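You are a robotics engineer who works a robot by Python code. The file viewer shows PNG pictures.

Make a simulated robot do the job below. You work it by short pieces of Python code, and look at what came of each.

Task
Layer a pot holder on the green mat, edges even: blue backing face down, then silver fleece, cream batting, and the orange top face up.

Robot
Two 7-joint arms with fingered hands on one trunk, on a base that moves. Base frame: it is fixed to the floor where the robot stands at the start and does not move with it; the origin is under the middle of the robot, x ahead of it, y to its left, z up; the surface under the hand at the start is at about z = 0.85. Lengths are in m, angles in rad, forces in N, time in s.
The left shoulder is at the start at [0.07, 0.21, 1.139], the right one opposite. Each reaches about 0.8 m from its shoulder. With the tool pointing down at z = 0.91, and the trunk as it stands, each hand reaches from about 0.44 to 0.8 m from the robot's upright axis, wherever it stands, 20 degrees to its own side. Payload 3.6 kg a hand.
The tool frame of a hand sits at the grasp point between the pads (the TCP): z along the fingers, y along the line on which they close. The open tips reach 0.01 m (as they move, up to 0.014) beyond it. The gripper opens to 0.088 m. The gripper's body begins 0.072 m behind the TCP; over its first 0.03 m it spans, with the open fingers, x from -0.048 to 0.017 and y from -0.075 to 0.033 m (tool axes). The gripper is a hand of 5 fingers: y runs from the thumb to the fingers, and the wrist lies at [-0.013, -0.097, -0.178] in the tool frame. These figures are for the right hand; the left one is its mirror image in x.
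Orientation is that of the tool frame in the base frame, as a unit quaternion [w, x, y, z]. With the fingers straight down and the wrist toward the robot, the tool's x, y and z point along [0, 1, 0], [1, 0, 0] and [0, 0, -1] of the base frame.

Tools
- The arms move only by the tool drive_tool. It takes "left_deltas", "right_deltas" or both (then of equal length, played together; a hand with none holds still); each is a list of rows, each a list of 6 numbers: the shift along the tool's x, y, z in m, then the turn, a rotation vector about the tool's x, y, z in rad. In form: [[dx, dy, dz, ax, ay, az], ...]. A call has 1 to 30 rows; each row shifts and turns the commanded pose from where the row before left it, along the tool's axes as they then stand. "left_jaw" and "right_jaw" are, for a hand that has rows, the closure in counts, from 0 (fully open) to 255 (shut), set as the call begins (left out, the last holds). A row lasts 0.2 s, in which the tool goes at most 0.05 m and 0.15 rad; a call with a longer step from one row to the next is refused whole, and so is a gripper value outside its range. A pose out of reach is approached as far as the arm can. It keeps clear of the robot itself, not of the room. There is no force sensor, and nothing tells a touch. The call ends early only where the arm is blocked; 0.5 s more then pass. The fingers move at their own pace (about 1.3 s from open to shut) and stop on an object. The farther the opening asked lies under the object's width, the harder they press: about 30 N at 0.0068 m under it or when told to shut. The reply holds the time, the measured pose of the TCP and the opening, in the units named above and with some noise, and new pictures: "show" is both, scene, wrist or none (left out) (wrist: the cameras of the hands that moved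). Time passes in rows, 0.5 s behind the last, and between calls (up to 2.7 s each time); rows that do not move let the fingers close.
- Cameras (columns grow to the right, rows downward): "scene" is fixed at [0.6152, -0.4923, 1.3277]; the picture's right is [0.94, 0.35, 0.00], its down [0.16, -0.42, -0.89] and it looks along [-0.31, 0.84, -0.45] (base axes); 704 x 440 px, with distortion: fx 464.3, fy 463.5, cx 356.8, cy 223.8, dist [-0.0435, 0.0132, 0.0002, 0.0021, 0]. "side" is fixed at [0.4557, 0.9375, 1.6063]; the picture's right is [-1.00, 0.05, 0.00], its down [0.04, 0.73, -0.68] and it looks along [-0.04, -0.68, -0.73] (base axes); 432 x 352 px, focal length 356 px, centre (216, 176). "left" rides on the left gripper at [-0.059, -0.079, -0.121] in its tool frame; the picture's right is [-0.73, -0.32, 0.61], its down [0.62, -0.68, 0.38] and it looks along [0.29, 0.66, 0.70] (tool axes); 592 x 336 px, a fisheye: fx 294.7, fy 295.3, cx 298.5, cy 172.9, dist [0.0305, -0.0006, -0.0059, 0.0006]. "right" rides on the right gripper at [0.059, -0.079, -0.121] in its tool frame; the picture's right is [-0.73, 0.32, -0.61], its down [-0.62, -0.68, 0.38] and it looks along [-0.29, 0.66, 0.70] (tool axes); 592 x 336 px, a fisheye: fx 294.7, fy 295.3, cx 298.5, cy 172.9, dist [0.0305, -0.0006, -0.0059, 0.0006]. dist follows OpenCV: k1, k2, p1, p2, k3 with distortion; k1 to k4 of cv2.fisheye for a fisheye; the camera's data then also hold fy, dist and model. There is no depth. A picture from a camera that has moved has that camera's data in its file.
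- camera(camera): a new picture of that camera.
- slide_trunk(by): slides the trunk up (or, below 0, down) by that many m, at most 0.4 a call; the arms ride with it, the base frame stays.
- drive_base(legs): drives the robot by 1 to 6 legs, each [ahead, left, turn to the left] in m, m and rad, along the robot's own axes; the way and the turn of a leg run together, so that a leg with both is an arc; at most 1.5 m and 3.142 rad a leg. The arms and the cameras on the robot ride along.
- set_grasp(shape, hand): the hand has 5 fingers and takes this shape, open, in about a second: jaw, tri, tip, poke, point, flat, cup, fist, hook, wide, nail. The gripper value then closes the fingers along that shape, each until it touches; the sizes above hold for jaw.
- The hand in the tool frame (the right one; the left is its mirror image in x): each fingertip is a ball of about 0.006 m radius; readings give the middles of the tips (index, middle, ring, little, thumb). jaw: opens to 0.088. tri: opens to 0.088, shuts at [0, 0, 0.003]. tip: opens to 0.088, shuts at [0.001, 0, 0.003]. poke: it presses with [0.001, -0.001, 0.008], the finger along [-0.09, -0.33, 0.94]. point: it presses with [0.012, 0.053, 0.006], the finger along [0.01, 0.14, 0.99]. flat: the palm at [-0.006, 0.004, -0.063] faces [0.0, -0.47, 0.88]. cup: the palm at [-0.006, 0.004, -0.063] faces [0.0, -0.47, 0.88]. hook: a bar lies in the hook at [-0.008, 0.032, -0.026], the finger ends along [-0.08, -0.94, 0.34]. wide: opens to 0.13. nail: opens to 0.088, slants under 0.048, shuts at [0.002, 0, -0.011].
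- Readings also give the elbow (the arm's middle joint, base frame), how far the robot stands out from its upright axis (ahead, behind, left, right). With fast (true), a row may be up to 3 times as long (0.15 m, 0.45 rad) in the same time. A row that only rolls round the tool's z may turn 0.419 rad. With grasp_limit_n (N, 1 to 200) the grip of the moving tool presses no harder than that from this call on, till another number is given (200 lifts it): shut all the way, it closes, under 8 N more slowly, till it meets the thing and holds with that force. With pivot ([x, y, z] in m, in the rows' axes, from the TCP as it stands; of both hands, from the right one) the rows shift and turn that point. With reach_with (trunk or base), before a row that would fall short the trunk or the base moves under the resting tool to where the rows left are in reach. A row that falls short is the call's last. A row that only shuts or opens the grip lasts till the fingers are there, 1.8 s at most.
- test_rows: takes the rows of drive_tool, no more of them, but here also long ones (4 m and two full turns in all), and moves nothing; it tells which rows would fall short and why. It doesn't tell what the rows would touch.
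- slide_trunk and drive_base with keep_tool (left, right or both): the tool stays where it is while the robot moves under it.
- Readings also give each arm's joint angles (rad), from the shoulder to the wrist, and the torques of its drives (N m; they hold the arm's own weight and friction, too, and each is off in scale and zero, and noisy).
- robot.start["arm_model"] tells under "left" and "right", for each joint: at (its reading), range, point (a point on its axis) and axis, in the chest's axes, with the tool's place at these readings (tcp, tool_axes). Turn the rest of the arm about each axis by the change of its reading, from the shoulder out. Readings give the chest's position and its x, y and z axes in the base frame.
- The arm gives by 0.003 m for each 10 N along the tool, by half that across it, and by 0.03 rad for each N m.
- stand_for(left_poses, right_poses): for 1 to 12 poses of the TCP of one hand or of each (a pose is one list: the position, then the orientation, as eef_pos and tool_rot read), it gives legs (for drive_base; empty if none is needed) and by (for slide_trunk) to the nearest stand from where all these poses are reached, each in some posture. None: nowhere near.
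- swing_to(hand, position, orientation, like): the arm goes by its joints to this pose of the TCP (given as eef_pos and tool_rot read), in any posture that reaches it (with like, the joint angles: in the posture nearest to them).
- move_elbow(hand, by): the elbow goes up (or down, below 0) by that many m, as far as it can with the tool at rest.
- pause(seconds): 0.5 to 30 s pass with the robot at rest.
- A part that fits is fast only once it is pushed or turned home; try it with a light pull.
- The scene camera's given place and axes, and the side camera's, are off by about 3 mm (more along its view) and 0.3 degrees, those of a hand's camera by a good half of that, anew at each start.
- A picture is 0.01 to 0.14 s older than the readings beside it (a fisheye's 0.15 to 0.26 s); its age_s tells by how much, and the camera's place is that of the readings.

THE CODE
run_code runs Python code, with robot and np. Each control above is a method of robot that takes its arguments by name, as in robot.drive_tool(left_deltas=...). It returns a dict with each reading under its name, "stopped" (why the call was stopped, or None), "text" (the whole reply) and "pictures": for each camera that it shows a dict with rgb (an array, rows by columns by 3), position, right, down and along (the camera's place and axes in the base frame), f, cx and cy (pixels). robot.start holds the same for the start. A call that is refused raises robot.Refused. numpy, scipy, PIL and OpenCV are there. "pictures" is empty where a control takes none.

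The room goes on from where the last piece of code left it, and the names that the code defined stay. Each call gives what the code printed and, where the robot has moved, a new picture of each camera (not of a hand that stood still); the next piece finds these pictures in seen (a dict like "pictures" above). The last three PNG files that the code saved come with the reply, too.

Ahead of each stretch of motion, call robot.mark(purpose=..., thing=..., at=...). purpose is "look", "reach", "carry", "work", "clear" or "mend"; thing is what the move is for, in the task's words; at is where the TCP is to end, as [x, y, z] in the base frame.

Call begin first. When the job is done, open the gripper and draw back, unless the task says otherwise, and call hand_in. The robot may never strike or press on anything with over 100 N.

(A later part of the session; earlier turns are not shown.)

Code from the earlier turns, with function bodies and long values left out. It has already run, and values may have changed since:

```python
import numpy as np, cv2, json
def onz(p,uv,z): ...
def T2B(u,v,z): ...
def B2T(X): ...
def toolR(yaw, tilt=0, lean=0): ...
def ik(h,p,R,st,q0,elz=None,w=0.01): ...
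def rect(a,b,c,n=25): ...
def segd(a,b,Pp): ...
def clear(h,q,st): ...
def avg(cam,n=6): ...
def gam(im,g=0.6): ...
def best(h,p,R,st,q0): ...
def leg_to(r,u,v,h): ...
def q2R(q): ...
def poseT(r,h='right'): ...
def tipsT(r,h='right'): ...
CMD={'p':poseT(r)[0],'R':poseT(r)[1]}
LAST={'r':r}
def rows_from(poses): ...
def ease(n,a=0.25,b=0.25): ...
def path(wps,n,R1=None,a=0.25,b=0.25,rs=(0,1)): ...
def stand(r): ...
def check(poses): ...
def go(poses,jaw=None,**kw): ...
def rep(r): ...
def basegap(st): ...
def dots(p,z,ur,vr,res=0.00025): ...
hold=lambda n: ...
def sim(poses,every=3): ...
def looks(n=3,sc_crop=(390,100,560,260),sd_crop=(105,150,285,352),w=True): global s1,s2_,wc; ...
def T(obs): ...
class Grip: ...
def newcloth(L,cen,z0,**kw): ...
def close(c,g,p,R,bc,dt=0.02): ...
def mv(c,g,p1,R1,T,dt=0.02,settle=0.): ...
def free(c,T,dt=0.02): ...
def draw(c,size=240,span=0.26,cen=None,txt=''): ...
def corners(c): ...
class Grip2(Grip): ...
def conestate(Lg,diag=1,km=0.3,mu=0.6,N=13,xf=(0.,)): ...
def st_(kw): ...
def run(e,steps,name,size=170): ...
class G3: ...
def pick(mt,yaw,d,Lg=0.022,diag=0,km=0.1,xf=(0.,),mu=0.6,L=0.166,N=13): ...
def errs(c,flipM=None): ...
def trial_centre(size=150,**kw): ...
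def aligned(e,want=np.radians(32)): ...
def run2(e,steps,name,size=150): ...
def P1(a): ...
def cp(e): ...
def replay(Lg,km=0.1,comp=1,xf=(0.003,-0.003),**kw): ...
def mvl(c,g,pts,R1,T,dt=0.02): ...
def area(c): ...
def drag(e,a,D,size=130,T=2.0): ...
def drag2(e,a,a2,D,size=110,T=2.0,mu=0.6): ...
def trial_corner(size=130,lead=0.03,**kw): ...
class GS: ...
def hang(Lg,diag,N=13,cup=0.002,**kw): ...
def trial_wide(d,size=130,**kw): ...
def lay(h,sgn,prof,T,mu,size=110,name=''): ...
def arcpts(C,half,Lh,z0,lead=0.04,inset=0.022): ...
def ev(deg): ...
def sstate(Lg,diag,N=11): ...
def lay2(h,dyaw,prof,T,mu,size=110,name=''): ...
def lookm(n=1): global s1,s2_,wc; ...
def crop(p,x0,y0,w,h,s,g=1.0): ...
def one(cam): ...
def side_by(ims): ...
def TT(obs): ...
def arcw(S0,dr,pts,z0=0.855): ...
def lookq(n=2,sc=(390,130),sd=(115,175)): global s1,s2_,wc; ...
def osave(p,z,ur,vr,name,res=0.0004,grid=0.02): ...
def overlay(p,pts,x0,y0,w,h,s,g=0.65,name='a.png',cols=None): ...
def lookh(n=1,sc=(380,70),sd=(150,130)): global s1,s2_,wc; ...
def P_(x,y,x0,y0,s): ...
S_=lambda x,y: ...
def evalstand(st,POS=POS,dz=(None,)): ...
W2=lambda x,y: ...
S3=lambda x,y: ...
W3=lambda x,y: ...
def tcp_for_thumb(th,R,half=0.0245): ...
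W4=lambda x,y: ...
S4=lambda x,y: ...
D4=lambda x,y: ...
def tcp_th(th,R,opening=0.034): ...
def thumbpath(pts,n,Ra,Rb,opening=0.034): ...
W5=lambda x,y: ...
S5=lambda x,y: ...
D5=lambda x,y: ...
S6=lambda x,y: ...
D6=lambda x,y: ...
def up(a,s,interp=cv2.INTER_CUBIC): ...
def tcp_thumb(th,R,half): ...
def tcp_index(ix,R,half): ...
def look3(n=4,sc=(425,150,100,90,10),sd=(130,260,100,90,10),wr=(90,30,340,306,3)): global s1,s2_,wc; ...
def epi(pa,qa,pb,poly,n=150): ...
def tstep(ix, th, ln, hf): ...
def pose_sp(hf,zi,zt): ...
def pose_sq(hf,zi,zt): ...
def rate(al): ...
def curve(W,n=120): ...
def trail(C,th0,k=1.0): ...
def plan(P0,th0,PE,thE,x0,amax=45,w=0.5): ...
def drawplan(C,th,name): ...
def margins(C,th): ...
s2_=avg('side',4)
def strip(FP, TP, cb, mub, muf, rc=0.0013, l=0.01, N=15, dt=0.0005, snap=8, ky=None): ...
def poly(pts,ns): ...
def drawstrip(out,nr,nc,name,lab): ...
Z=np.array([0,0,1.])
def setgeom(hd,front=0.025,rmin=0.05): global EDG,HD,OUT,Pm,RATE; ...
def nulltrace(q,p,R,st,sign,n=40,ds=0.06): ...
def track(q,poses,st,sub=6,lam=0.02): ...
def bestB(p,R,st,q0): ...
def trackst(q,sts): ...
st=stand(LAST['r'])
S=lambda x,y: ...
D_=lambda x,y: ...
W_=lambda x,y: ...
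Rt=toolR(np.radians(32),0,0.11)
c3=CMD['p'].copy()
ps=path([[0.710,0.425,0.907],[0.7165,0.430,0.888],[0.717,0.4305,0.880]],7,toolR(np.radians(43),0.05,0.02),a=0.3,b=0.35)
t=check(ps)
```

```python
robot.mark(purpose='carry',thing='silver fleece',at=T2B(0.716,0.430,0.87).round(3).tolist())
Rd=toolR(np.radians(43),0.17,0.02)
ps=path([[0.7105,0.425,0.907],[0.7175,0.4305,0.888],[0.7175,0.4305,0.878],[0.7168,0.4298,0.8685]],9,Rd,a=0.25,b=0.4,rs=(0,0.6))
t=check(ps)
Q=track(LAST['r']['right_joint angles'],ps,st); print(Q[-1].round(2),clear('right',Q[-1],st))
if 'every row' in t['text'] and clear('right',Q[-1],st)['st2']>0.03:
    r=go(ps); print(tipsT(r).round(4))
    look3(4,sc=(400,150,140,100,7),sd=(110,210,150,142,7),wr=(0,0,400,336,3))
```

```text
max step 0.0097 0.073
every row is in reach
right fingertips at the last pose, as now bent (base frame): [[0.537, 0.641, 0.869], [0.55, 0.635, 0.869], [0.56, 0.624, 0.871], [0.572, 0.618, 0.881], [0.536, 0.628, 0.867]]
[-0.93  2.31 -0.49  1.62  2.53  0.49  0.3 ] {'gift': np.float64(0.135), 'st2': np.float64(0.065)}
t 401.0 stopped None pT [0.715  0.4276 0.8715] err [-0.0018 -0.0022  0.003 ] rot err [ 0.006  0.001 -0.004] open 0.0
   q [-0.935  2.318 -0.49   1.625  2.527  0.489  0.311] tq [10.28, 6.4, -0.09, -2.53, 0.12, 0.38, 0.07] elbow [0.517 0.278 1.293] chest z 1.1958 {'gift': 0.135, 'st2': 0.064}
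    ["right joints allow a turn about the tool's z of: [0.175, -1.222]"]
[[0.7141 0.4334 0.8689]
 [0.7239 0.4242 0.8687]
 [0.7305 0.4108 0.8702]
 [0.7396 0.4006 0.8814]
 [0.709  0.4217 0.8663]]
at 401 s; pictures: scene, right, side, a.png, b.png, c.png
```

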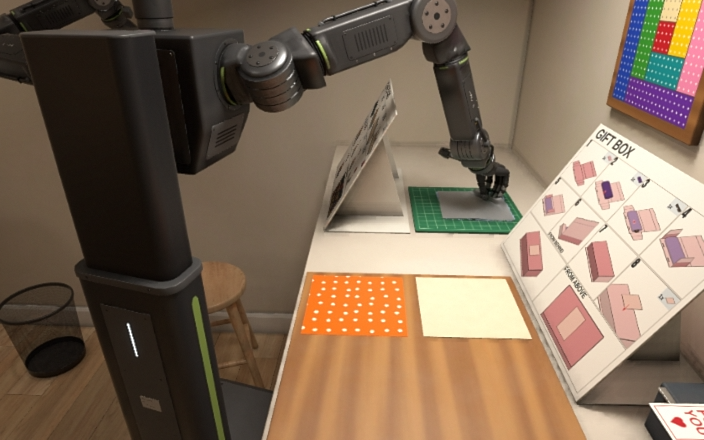

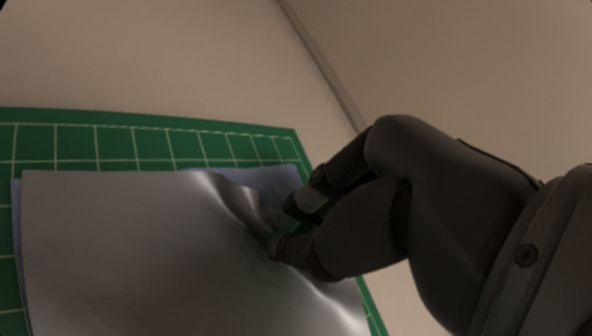

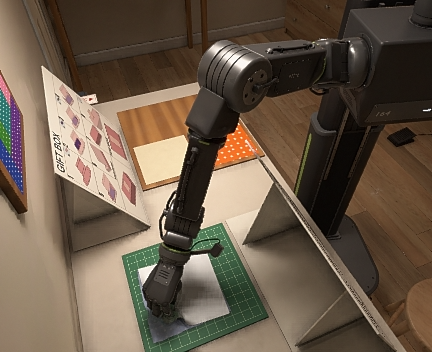

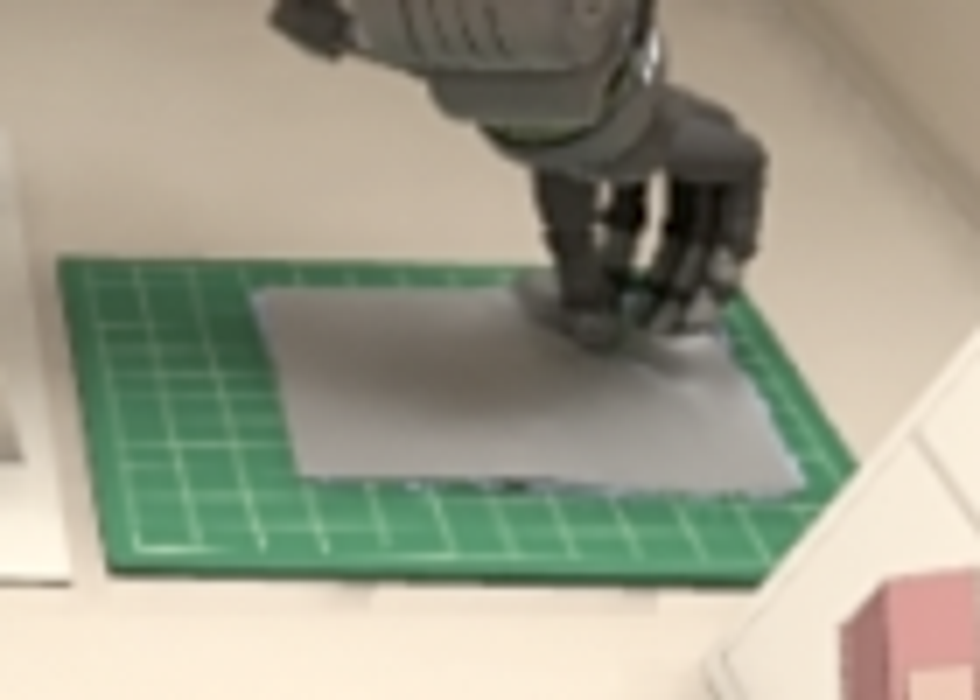

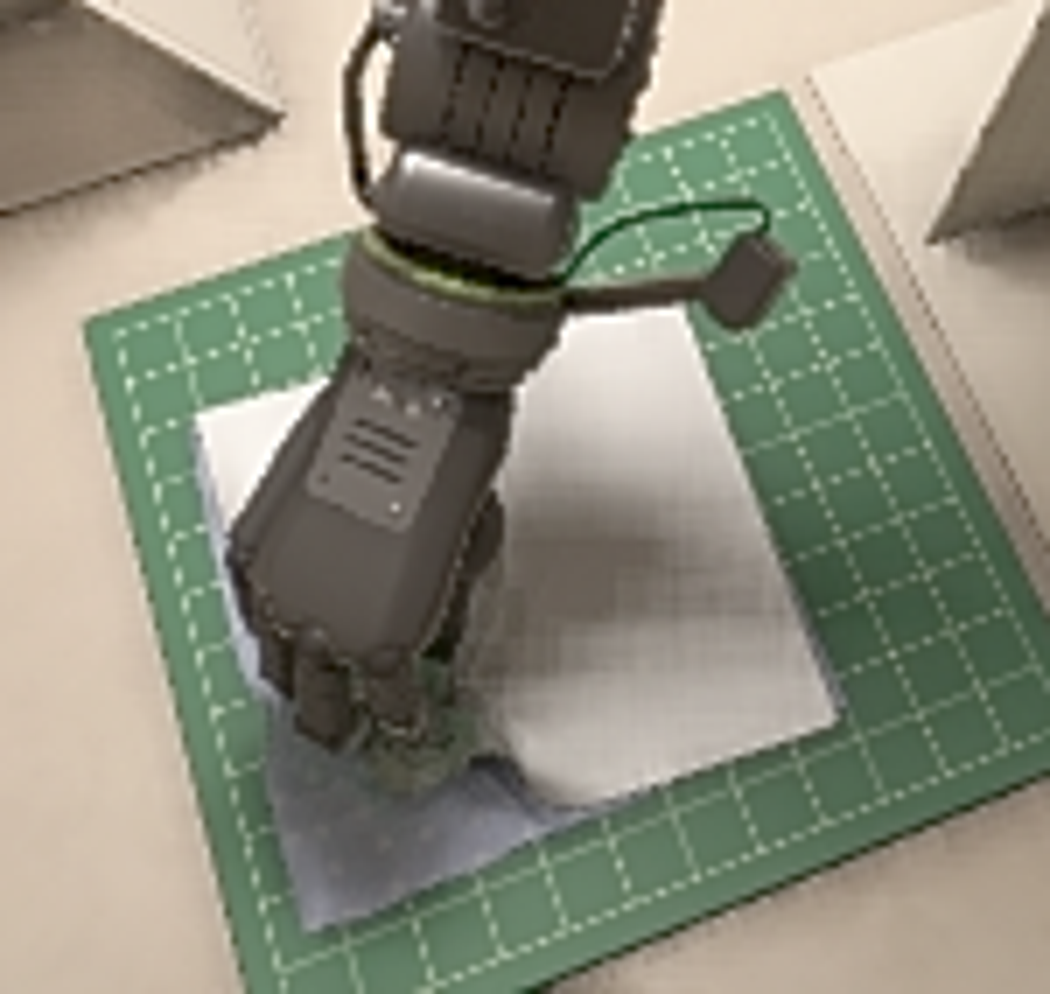

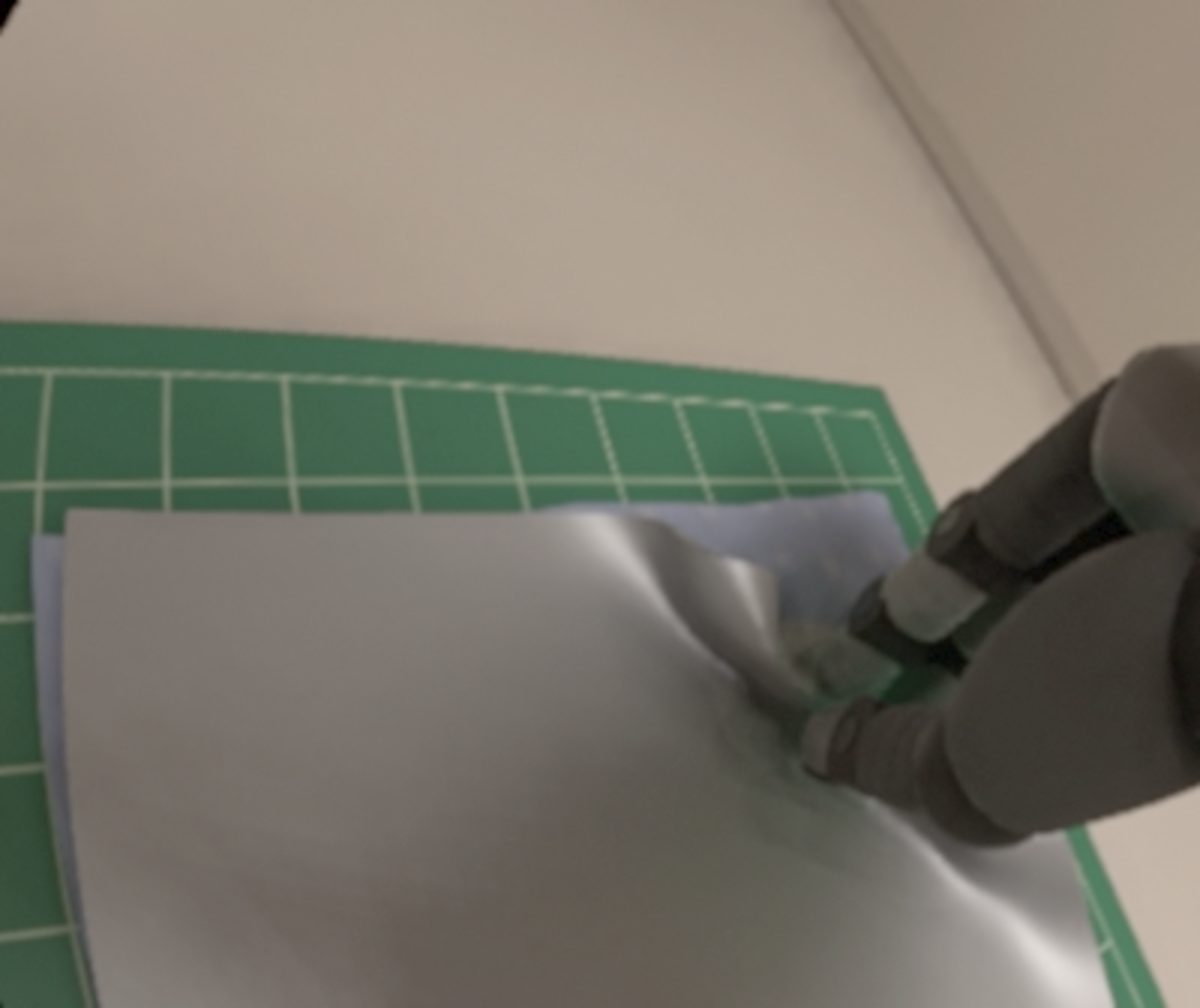

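```python
robot.mark(purpose='clear',thing='silver fleece',at=T2B(0.727,0.44,0.867).round(3).tolist())
Rl=toolR(np.radians(44),0.035,0.0)
ps=path([[0.7168,0.4295,0.8632]],3,Rl,a=0.3,b=0.4)
t=check(ps); r=go(ps); print(tipsT(r).round(4),r['right_fingertips'])
```

```text
max step 0.0027 0.069
every row is in reach
right fingertips at the last pose, as now bent (base frame): [[0.537, 0.641, 0.863], [0.55, 0.634, 0.863], [0.56, 0.624, 0.866], [0.573, 0.62, 0.876], [0.536, 0.628, 0.863]]
t 402.1 stopped None pT [0.7161 0.4279 0.8685] err [-0.0007 -0.0016  0.0053] rot err [ 0.005  0.003 -0.   ] open 0.0
   q [-0.908  2.278 -0.429  1.539  2.407  0.246  0.356] tq [9.63, 5.29, -0.41, -2.1, -0.06, -0.08, 0.02] elbow [0.52  0.266 1.292] chest z 1.1958 {'gift': 0.143, 'st2': 0.076}
    ["right joints allow a turn about the tool's z of: [0.349, -0.175]"]
[[0.7148 0.4334 0.8654]
 [0.7247 0.4243 0.8653]
 [0.7317 0.4111 0.8676]
 [0.7418 0.4022 0.879 ]
 [0.7097 0.4215 0.8645]] [[0.0048, 0.0028, 0.0032], [-0.0086, 0.0036, 0.0033], [-0.0229, -0.0005, 0.0008], [-0.0363, 0.001, -0.0106], [-0.0002, -0.0092, 0.0037]]
at 402 s; pictures: scene, right, side
```

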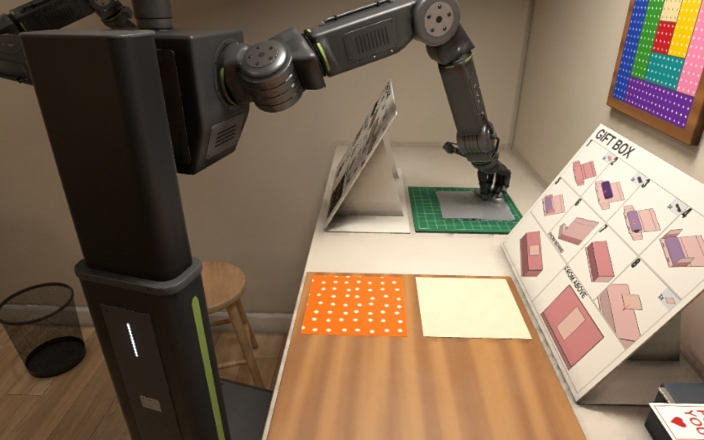

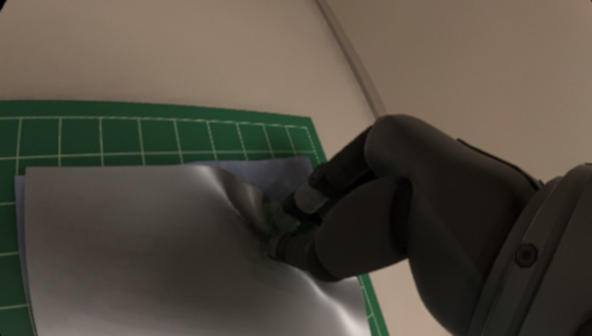

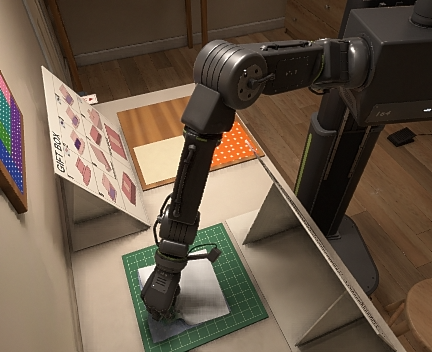

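```python
c4=CMD['p'].copy(); Rl=toolR(np.radians(44),0.025,0.0); e44=ev(44)
ps=[(c4+a*e44,Rl) for a in (0.0055,0.011,0.0155,0.0165)]
t=check(ps); r=go(ps,jaw=150); print(tipsT(r).round(4),r['right_fingertips'])
look3(4,sc=(400,150,140,100,7),sd=(110,210,150,142,7),wr=(0,0,400,336,3))
```

```text
max step 0.0055 0.01
every row is in reach
right fingertips at the last pose, as now bent (base frame): [[0.545, 0.655, 0.863], [0.557, 0.649, 0.863], [0.568, 0.639, 0.866], [0.58, 0.634, 0.876], [0.544, 0.642, 0.863]]
t 403.5 stopped None pT [0.7259 0.4396 0.868 ] err [-0.0028 -0.0014  0.0048] rot err [ 0.009  0.002 -0.   ] open 0.0329
   q [-0.935  2.236 -0.347  1.45   2.36   0.15   0.365] tq [10.62, 7.05, 1.16, -3.05, 0.1, 0.3, 0.1] elbow [0.525 0.261 1.281] chest z 1.1958 {'gift': 0.146, 'st2': 0.079}
    ["right joints allow a turn about the tool's z of: [0.349, -0.175]"]
[[0.7379 0.4594 0.8662]
 [0.7496 0.4495 0.8663]
 [0.7576 0.4383 0.8687]
 [0.7676 0.4304 0.8789]
 [0.7145 0.4303 0.8667]] [[0.0059, 0.0224, 0.0022], [-0.0094, 0.0239, 0.0021], [-0.023, 0.0219, -0.0004], [-0.0356, 0.0238, -0.0106], [0.0012, -0.0146, 0.0011]]
at 404 s; pictures: scene, right, side, a.png, b.png, c.png
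```

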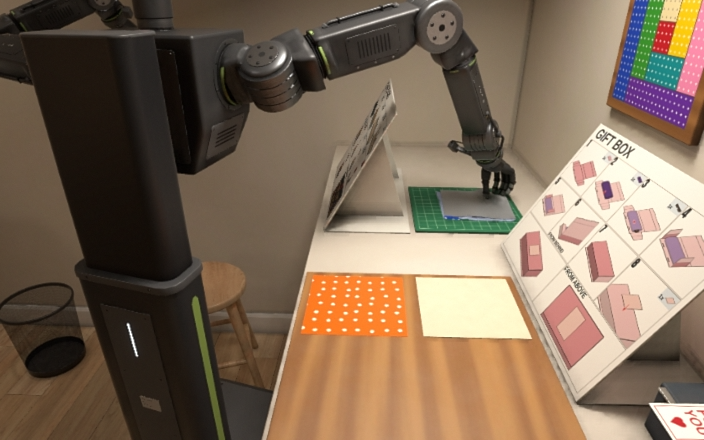

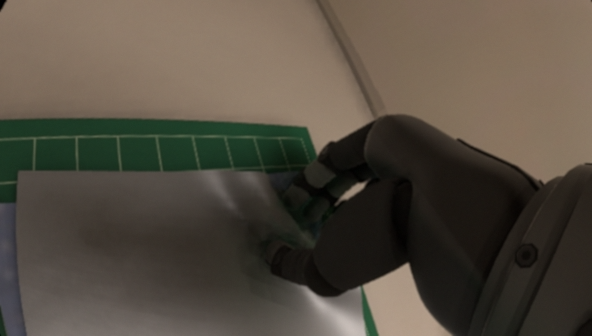

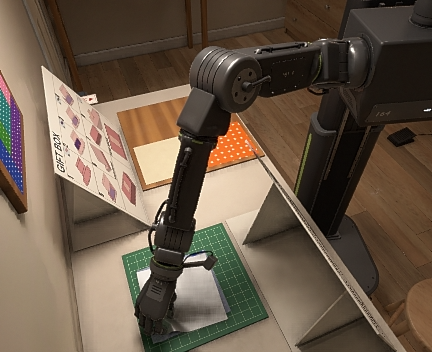

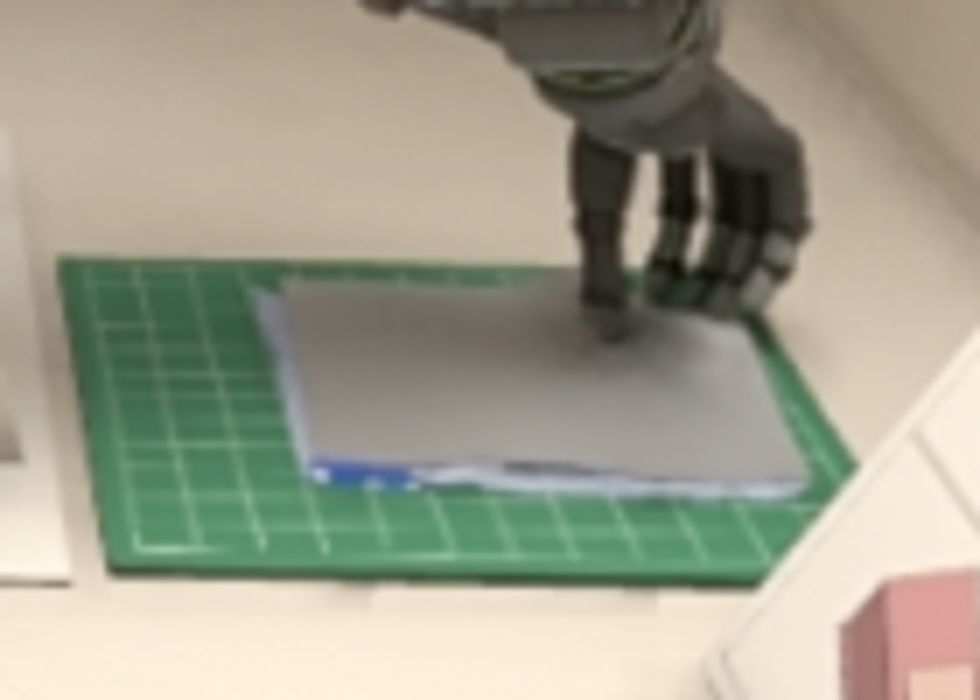

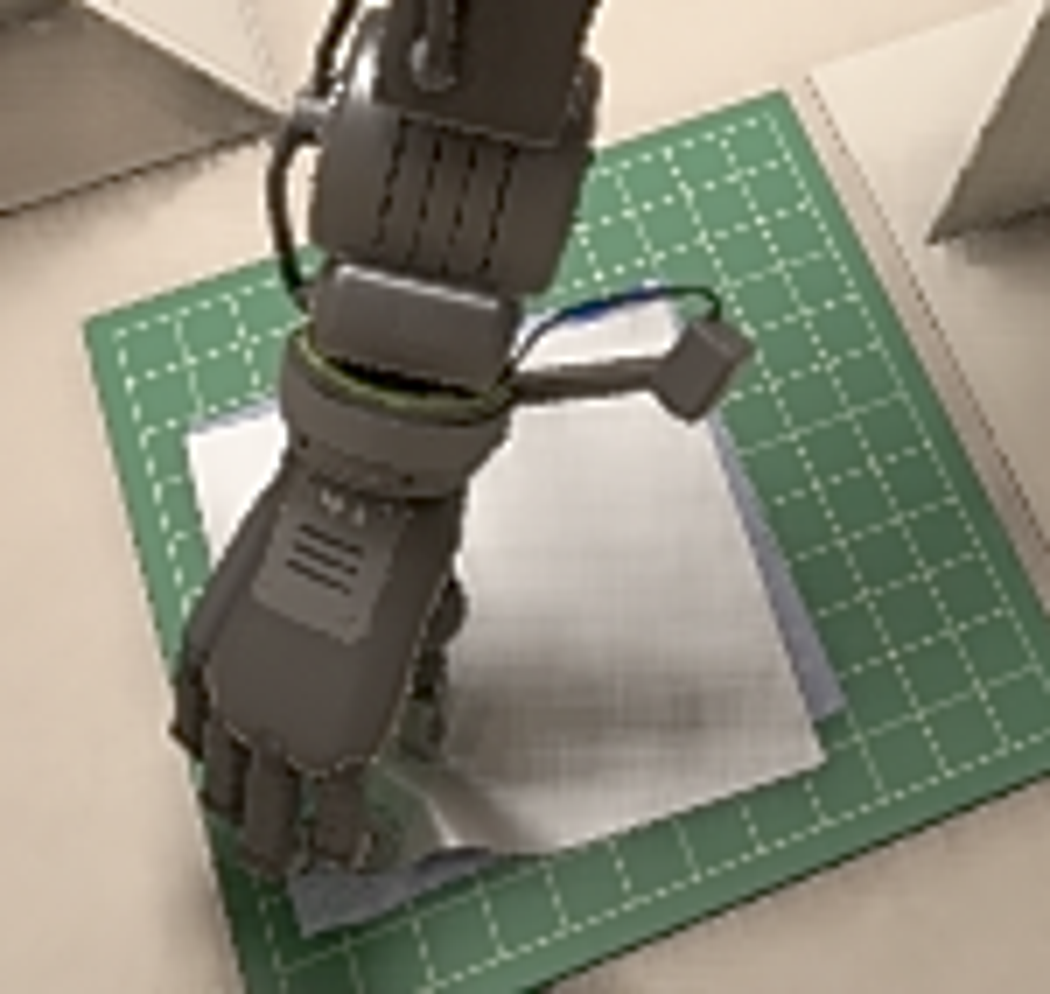

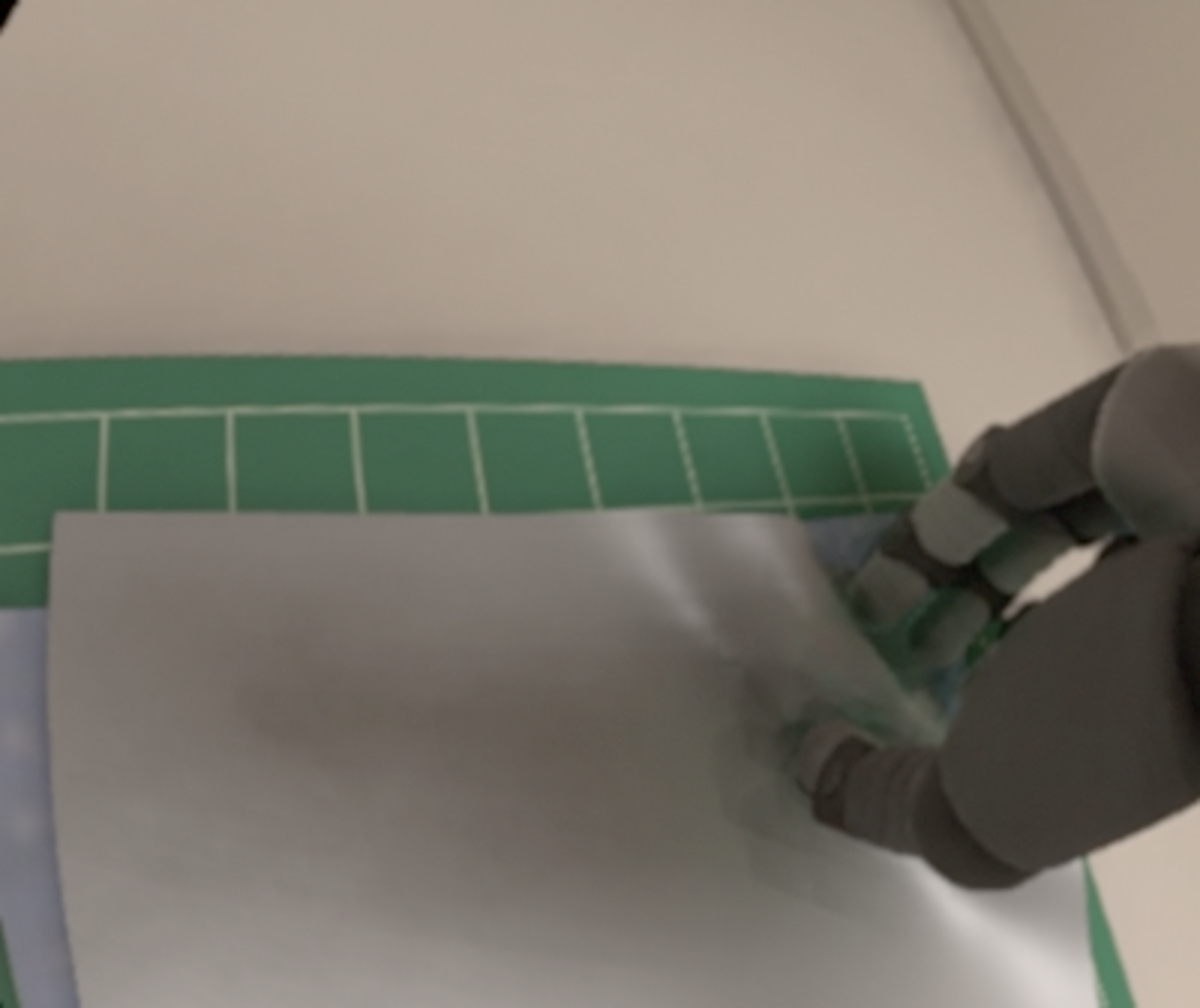

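```python
s1=avg('scene',12); s2_=avg('side',10)
crop(s1,435,205,50,25,24,0.75).save('a.png'); crop(s2_,175,240,50,35,22,0.7).save('b.png')
osave(s1,0.858,(0.57,0.68),(0.28,0.39),'c.png',res=0.00012,grid=0.01)
```

```text
at 404 s; pictures: a.png, b.png, c.png
```

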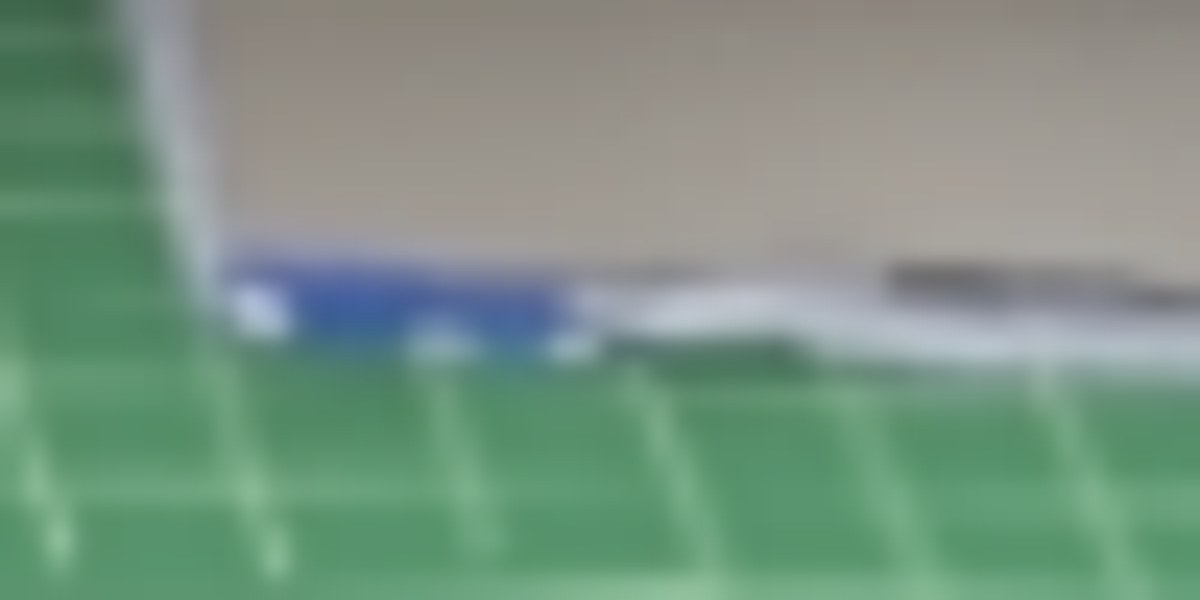

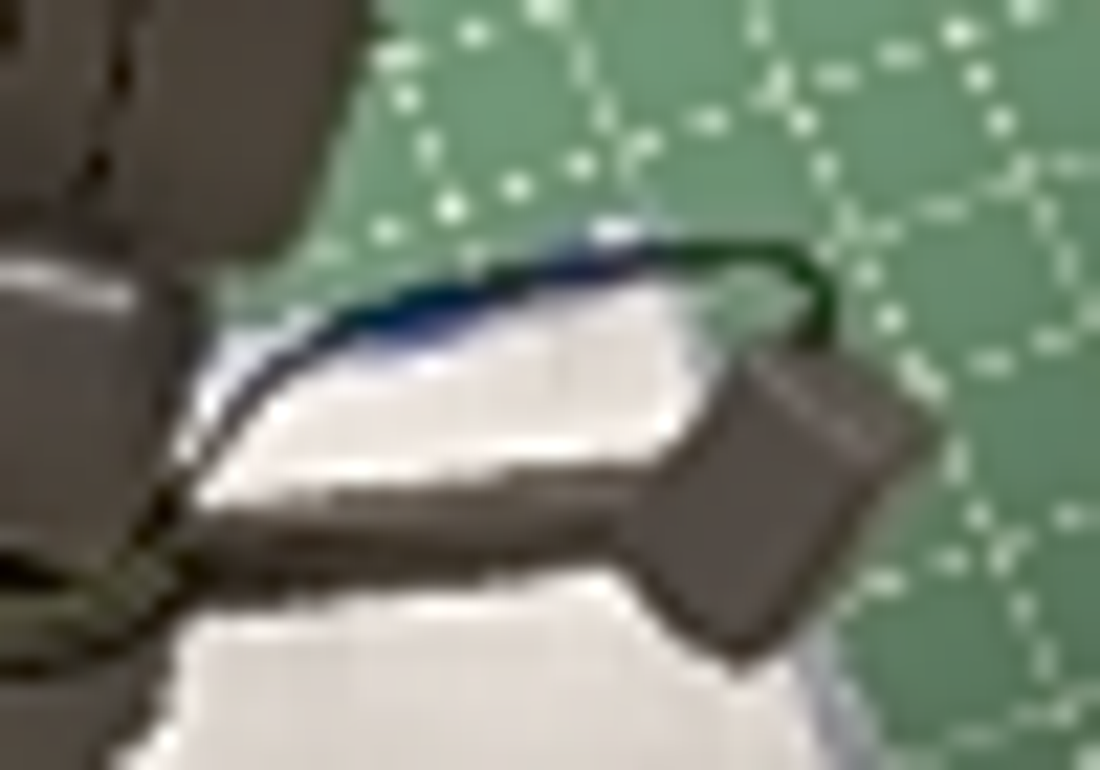

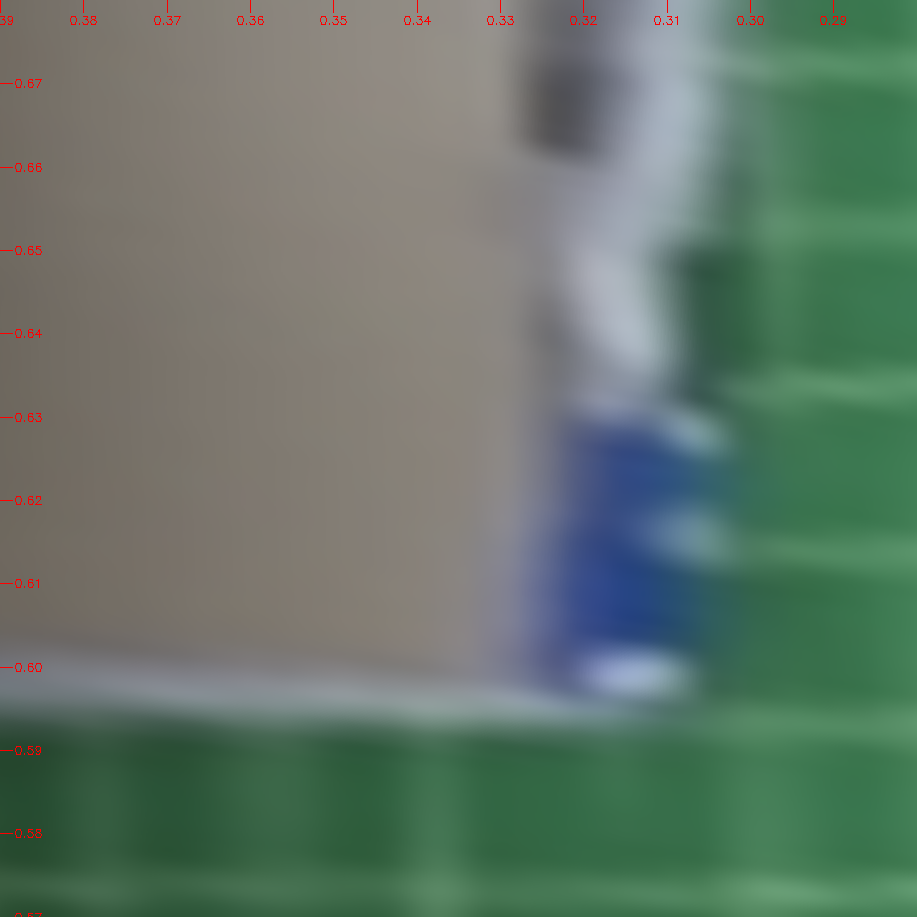

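```python
c5=CMD['p'].copy()
for yw,tl in ((75,0.1),(90,0.1),(90,0.3)):
    ps=path([c5+0.008*Z,c5+[-0.006,-0.006,0.03],[0.66,0.37,0.905],[0.625,0.335,0.895]],14,toolR(np.radians(yw),tl,0),a=0.35,b=0.3,rs=(0.12,0.95))
    t=check(ps); Q=track(LAST['r']['right_joint angles'],ps,st); print(yw,tl,Q[-1].round(2),min(float(clear('right',q_,st)['st2']) for q_ in Q),np.array(Q)[:,4].max().round(2))
```

```text
max step 0.0185 0.07
every row is in reach
right fingertips at the last pose, as now bent (base frame): [[0.478, 0.536, 0.897], [0.491, 0.538, 0.897], [0.506, 0.534, 0.9], [0.519, 0.536, 0.91], [0.485, 0.503, 0.896]]
75 0.1 [-0.07  2.1  -1.07  1.93  1.52  0.36  0.33] 0.072 2.36
max step 0.0185 0.103
every row is in reach
right fingertips at the last pose, as now bent (base frame): [[0.473, 0.534, 0.897], [0.486, 0.539, 0.898], [0.5, 0.539, 0.9], [0.513, 0.544, 0.91], [0.488, 0.504, 0.896]]
90 0.1 [ 1.09  1.96 -1.71  1.8   2.49 -0.39 -1.15] 0.079 2.49
max step 0.0185 0.108
every row is in reach
right fingertips at the last pose, as now bent (base frame): [[0.473, 0.534, 0.901], [0.486, 0.539, 0.902], [0.501, 0.538, 0.903], [0.513, 0.542, 0.913], [0.488, 0.505, 0.893]]
90 0.3 [-0.1   2.02 -1.14  1.78  1.17  0.72  0.44] 0.079 2.36
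at 404 s; pictures: scene, side
```

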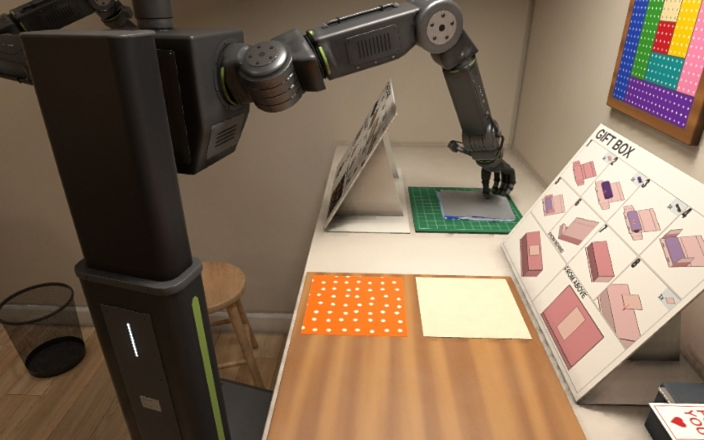

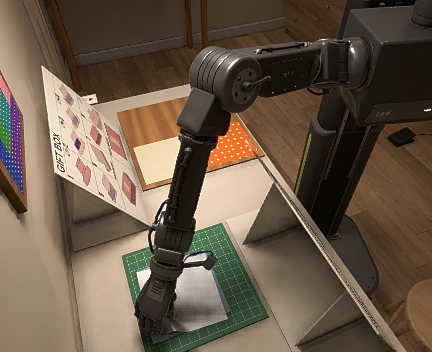

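```python
robot.mark(purpose='mend',thing='blue backing corner and silver fleece',at=T2B(0.63,0.34,0.895).round(3).tolist())
pre=[(c5+0.0012*Z,Rl),(c5+0.0022*Z,Rl),(c5+0.005*Z,Rl)]
sv=dict(CMD); CMD['p']=pre[-1][0]
ps=pre+path([c5+[-0.004,-0.004,0.026],[0.67,0.38,0.903],[0.63,0.34,0.893]],13,toolR(np.radians(78),0.12,0),a=0.25,b=0.3,rs=(0.1,0.95))
CMD.update(sv)
t=check(ps)
if 'every row' in t['text']:
    r=go(ps); print(tipsT(r).round(4),r['right_fingertips'])
    look3(5,sc=(400,150,140,100,7),sd=(110,210,150,142,7),wr=(60,30,340,306,3))
```

```text
max step 0.017 0.075
every row is in reach
right fingertips at the last pose, as now bent (base frame): [[0.48, 0.542, 0.896], [0.494, 0.545, 0.896], [0.508, 0.541, 0.898], [0.521, 0.544, 0.908], [0.489, 0.51, 0.894]]
t 407.9 stopped None pT [0.6293 0.3384 0.8966] err [-0.0007 -0.0016  0.0036] rot err [0.001 0.007 0.001] open 0.0361
   q [-0.106  2.079 -1.047  1.878  1.396  0.407  0.414] tq [5.16, 11.54, 2.39, -1.57, 0.15, 0.37, 0.07] elbow [0.527 0.123 1.322] chest z 1.1969 {'gift': 0.106, 'st2': 0.08}
    ["right joints allow a turn about the tool's z of: [0.0, -5.061]"]
[[0.6296 0.3634 0.8961]
 [0.6435 0.3599 0.8973]
 [0.6568 0.3567 0.8986]
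 [0.6697 0.355  0.9092]
 [0.624  0.315  0.8913]] [[0.0049, 0.0243, 0.0034], [-0.0094, 0.0239, 0.0021], [-0.0231, 0.0237, 0.0006], [-0.036, 0.026, -0.0098], [0.0003, -0.0244, 0.0024]]
at 408 s; pictures: scene, right, side, a.png, b.png, c.png
```

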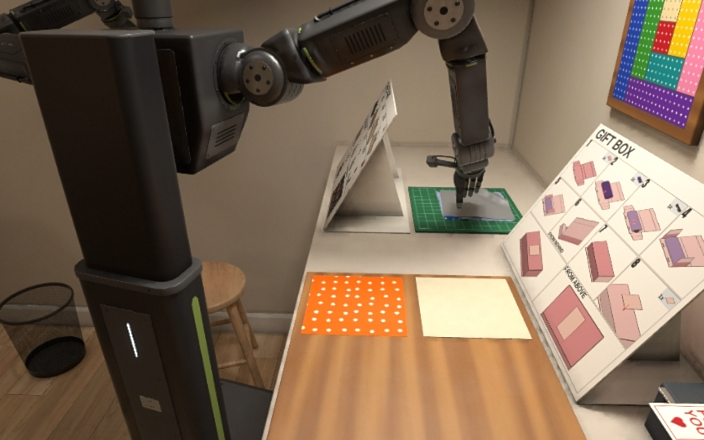

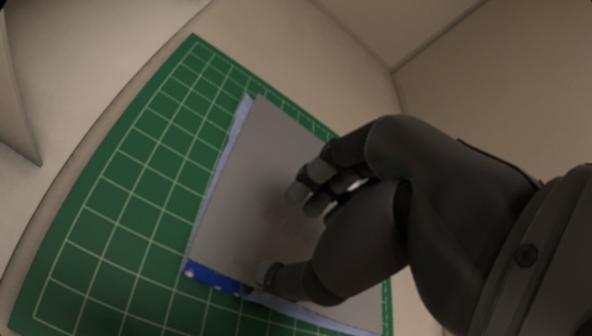

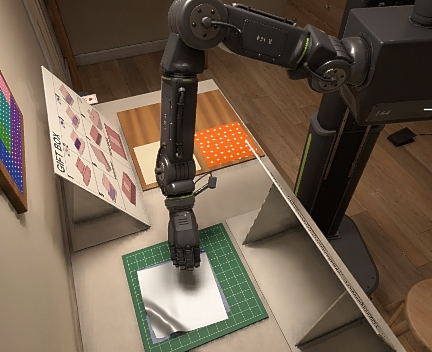

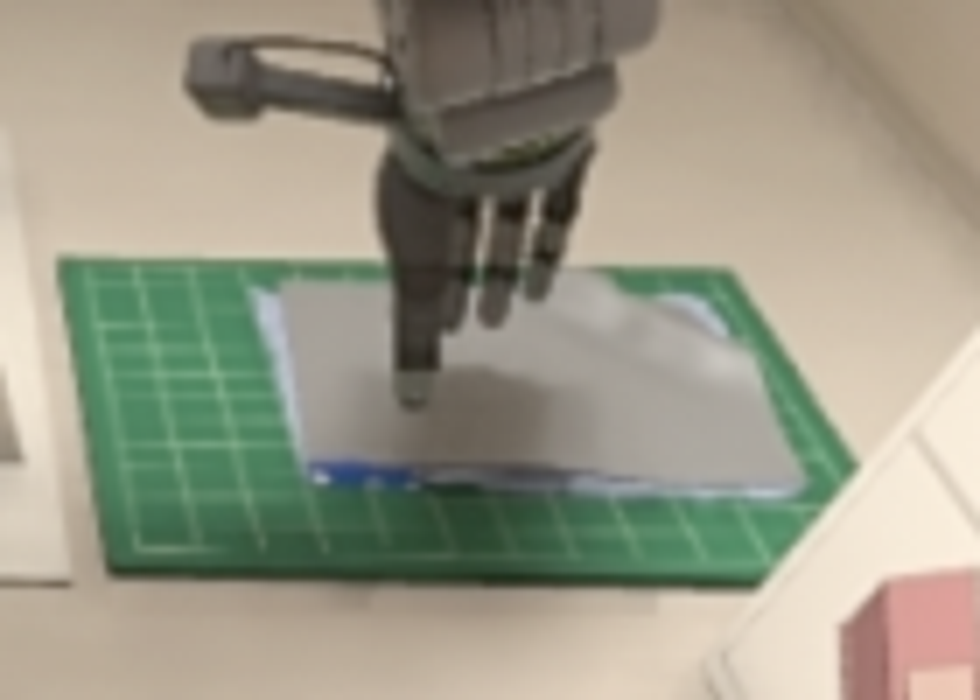

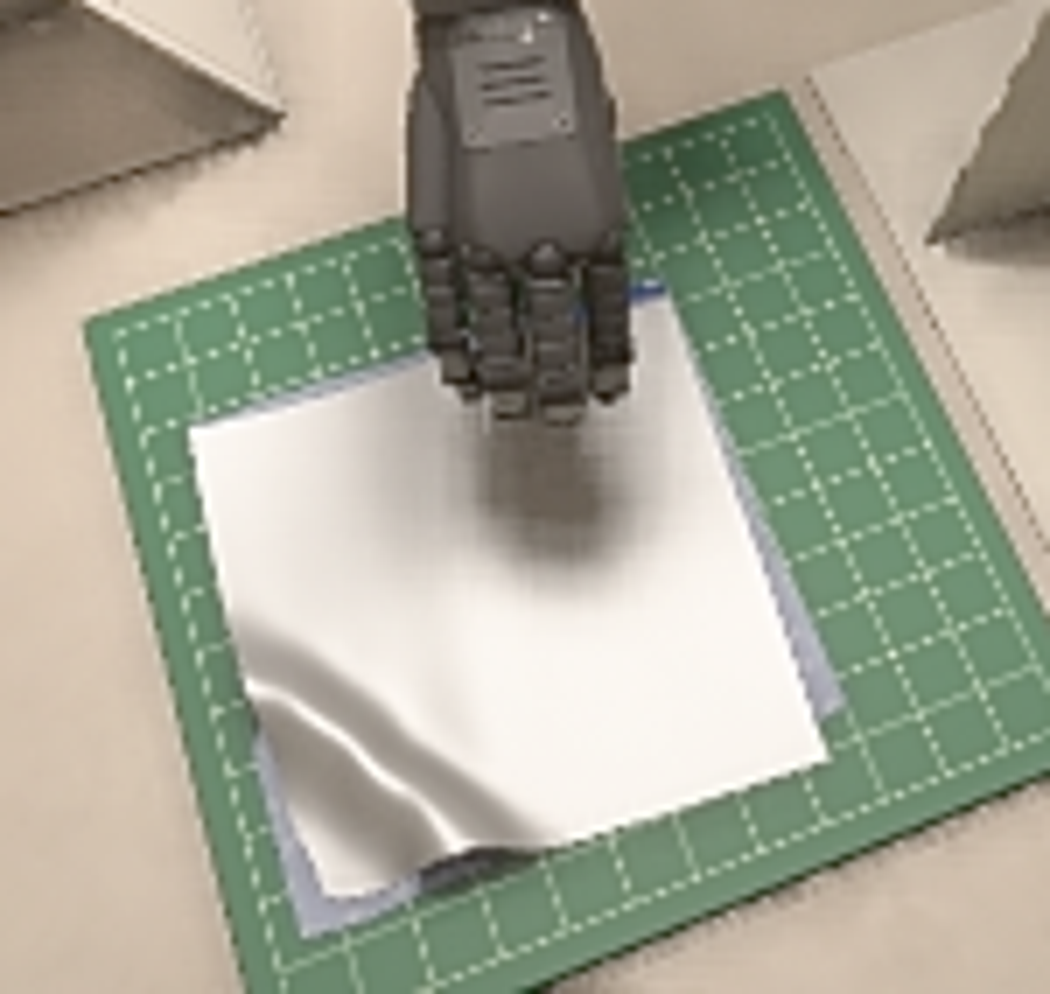

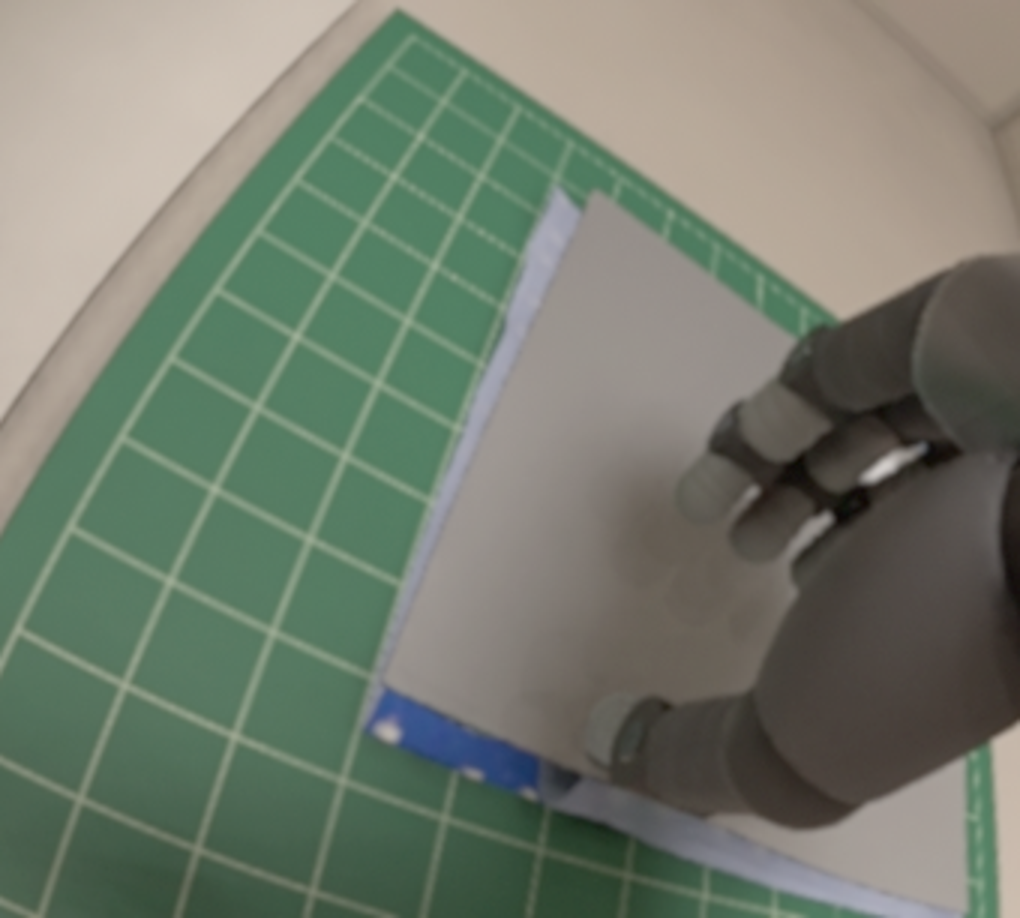

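```python
wc=avg('right',10)
crop(wc,165,240,120,85,9,0.55).save('a.png')
osave(wc,0.859,(0.575,0.675),(0.285,0.385),'b.png',res=0.00011,grid=0.01)
osave(s2_,0.859,(0.56,0.79),(0.28,0.51),'c.png',res=0.00025,grid=0.02)
```

```text
at 408 s; pictures: a.png, b.png, c.png
```

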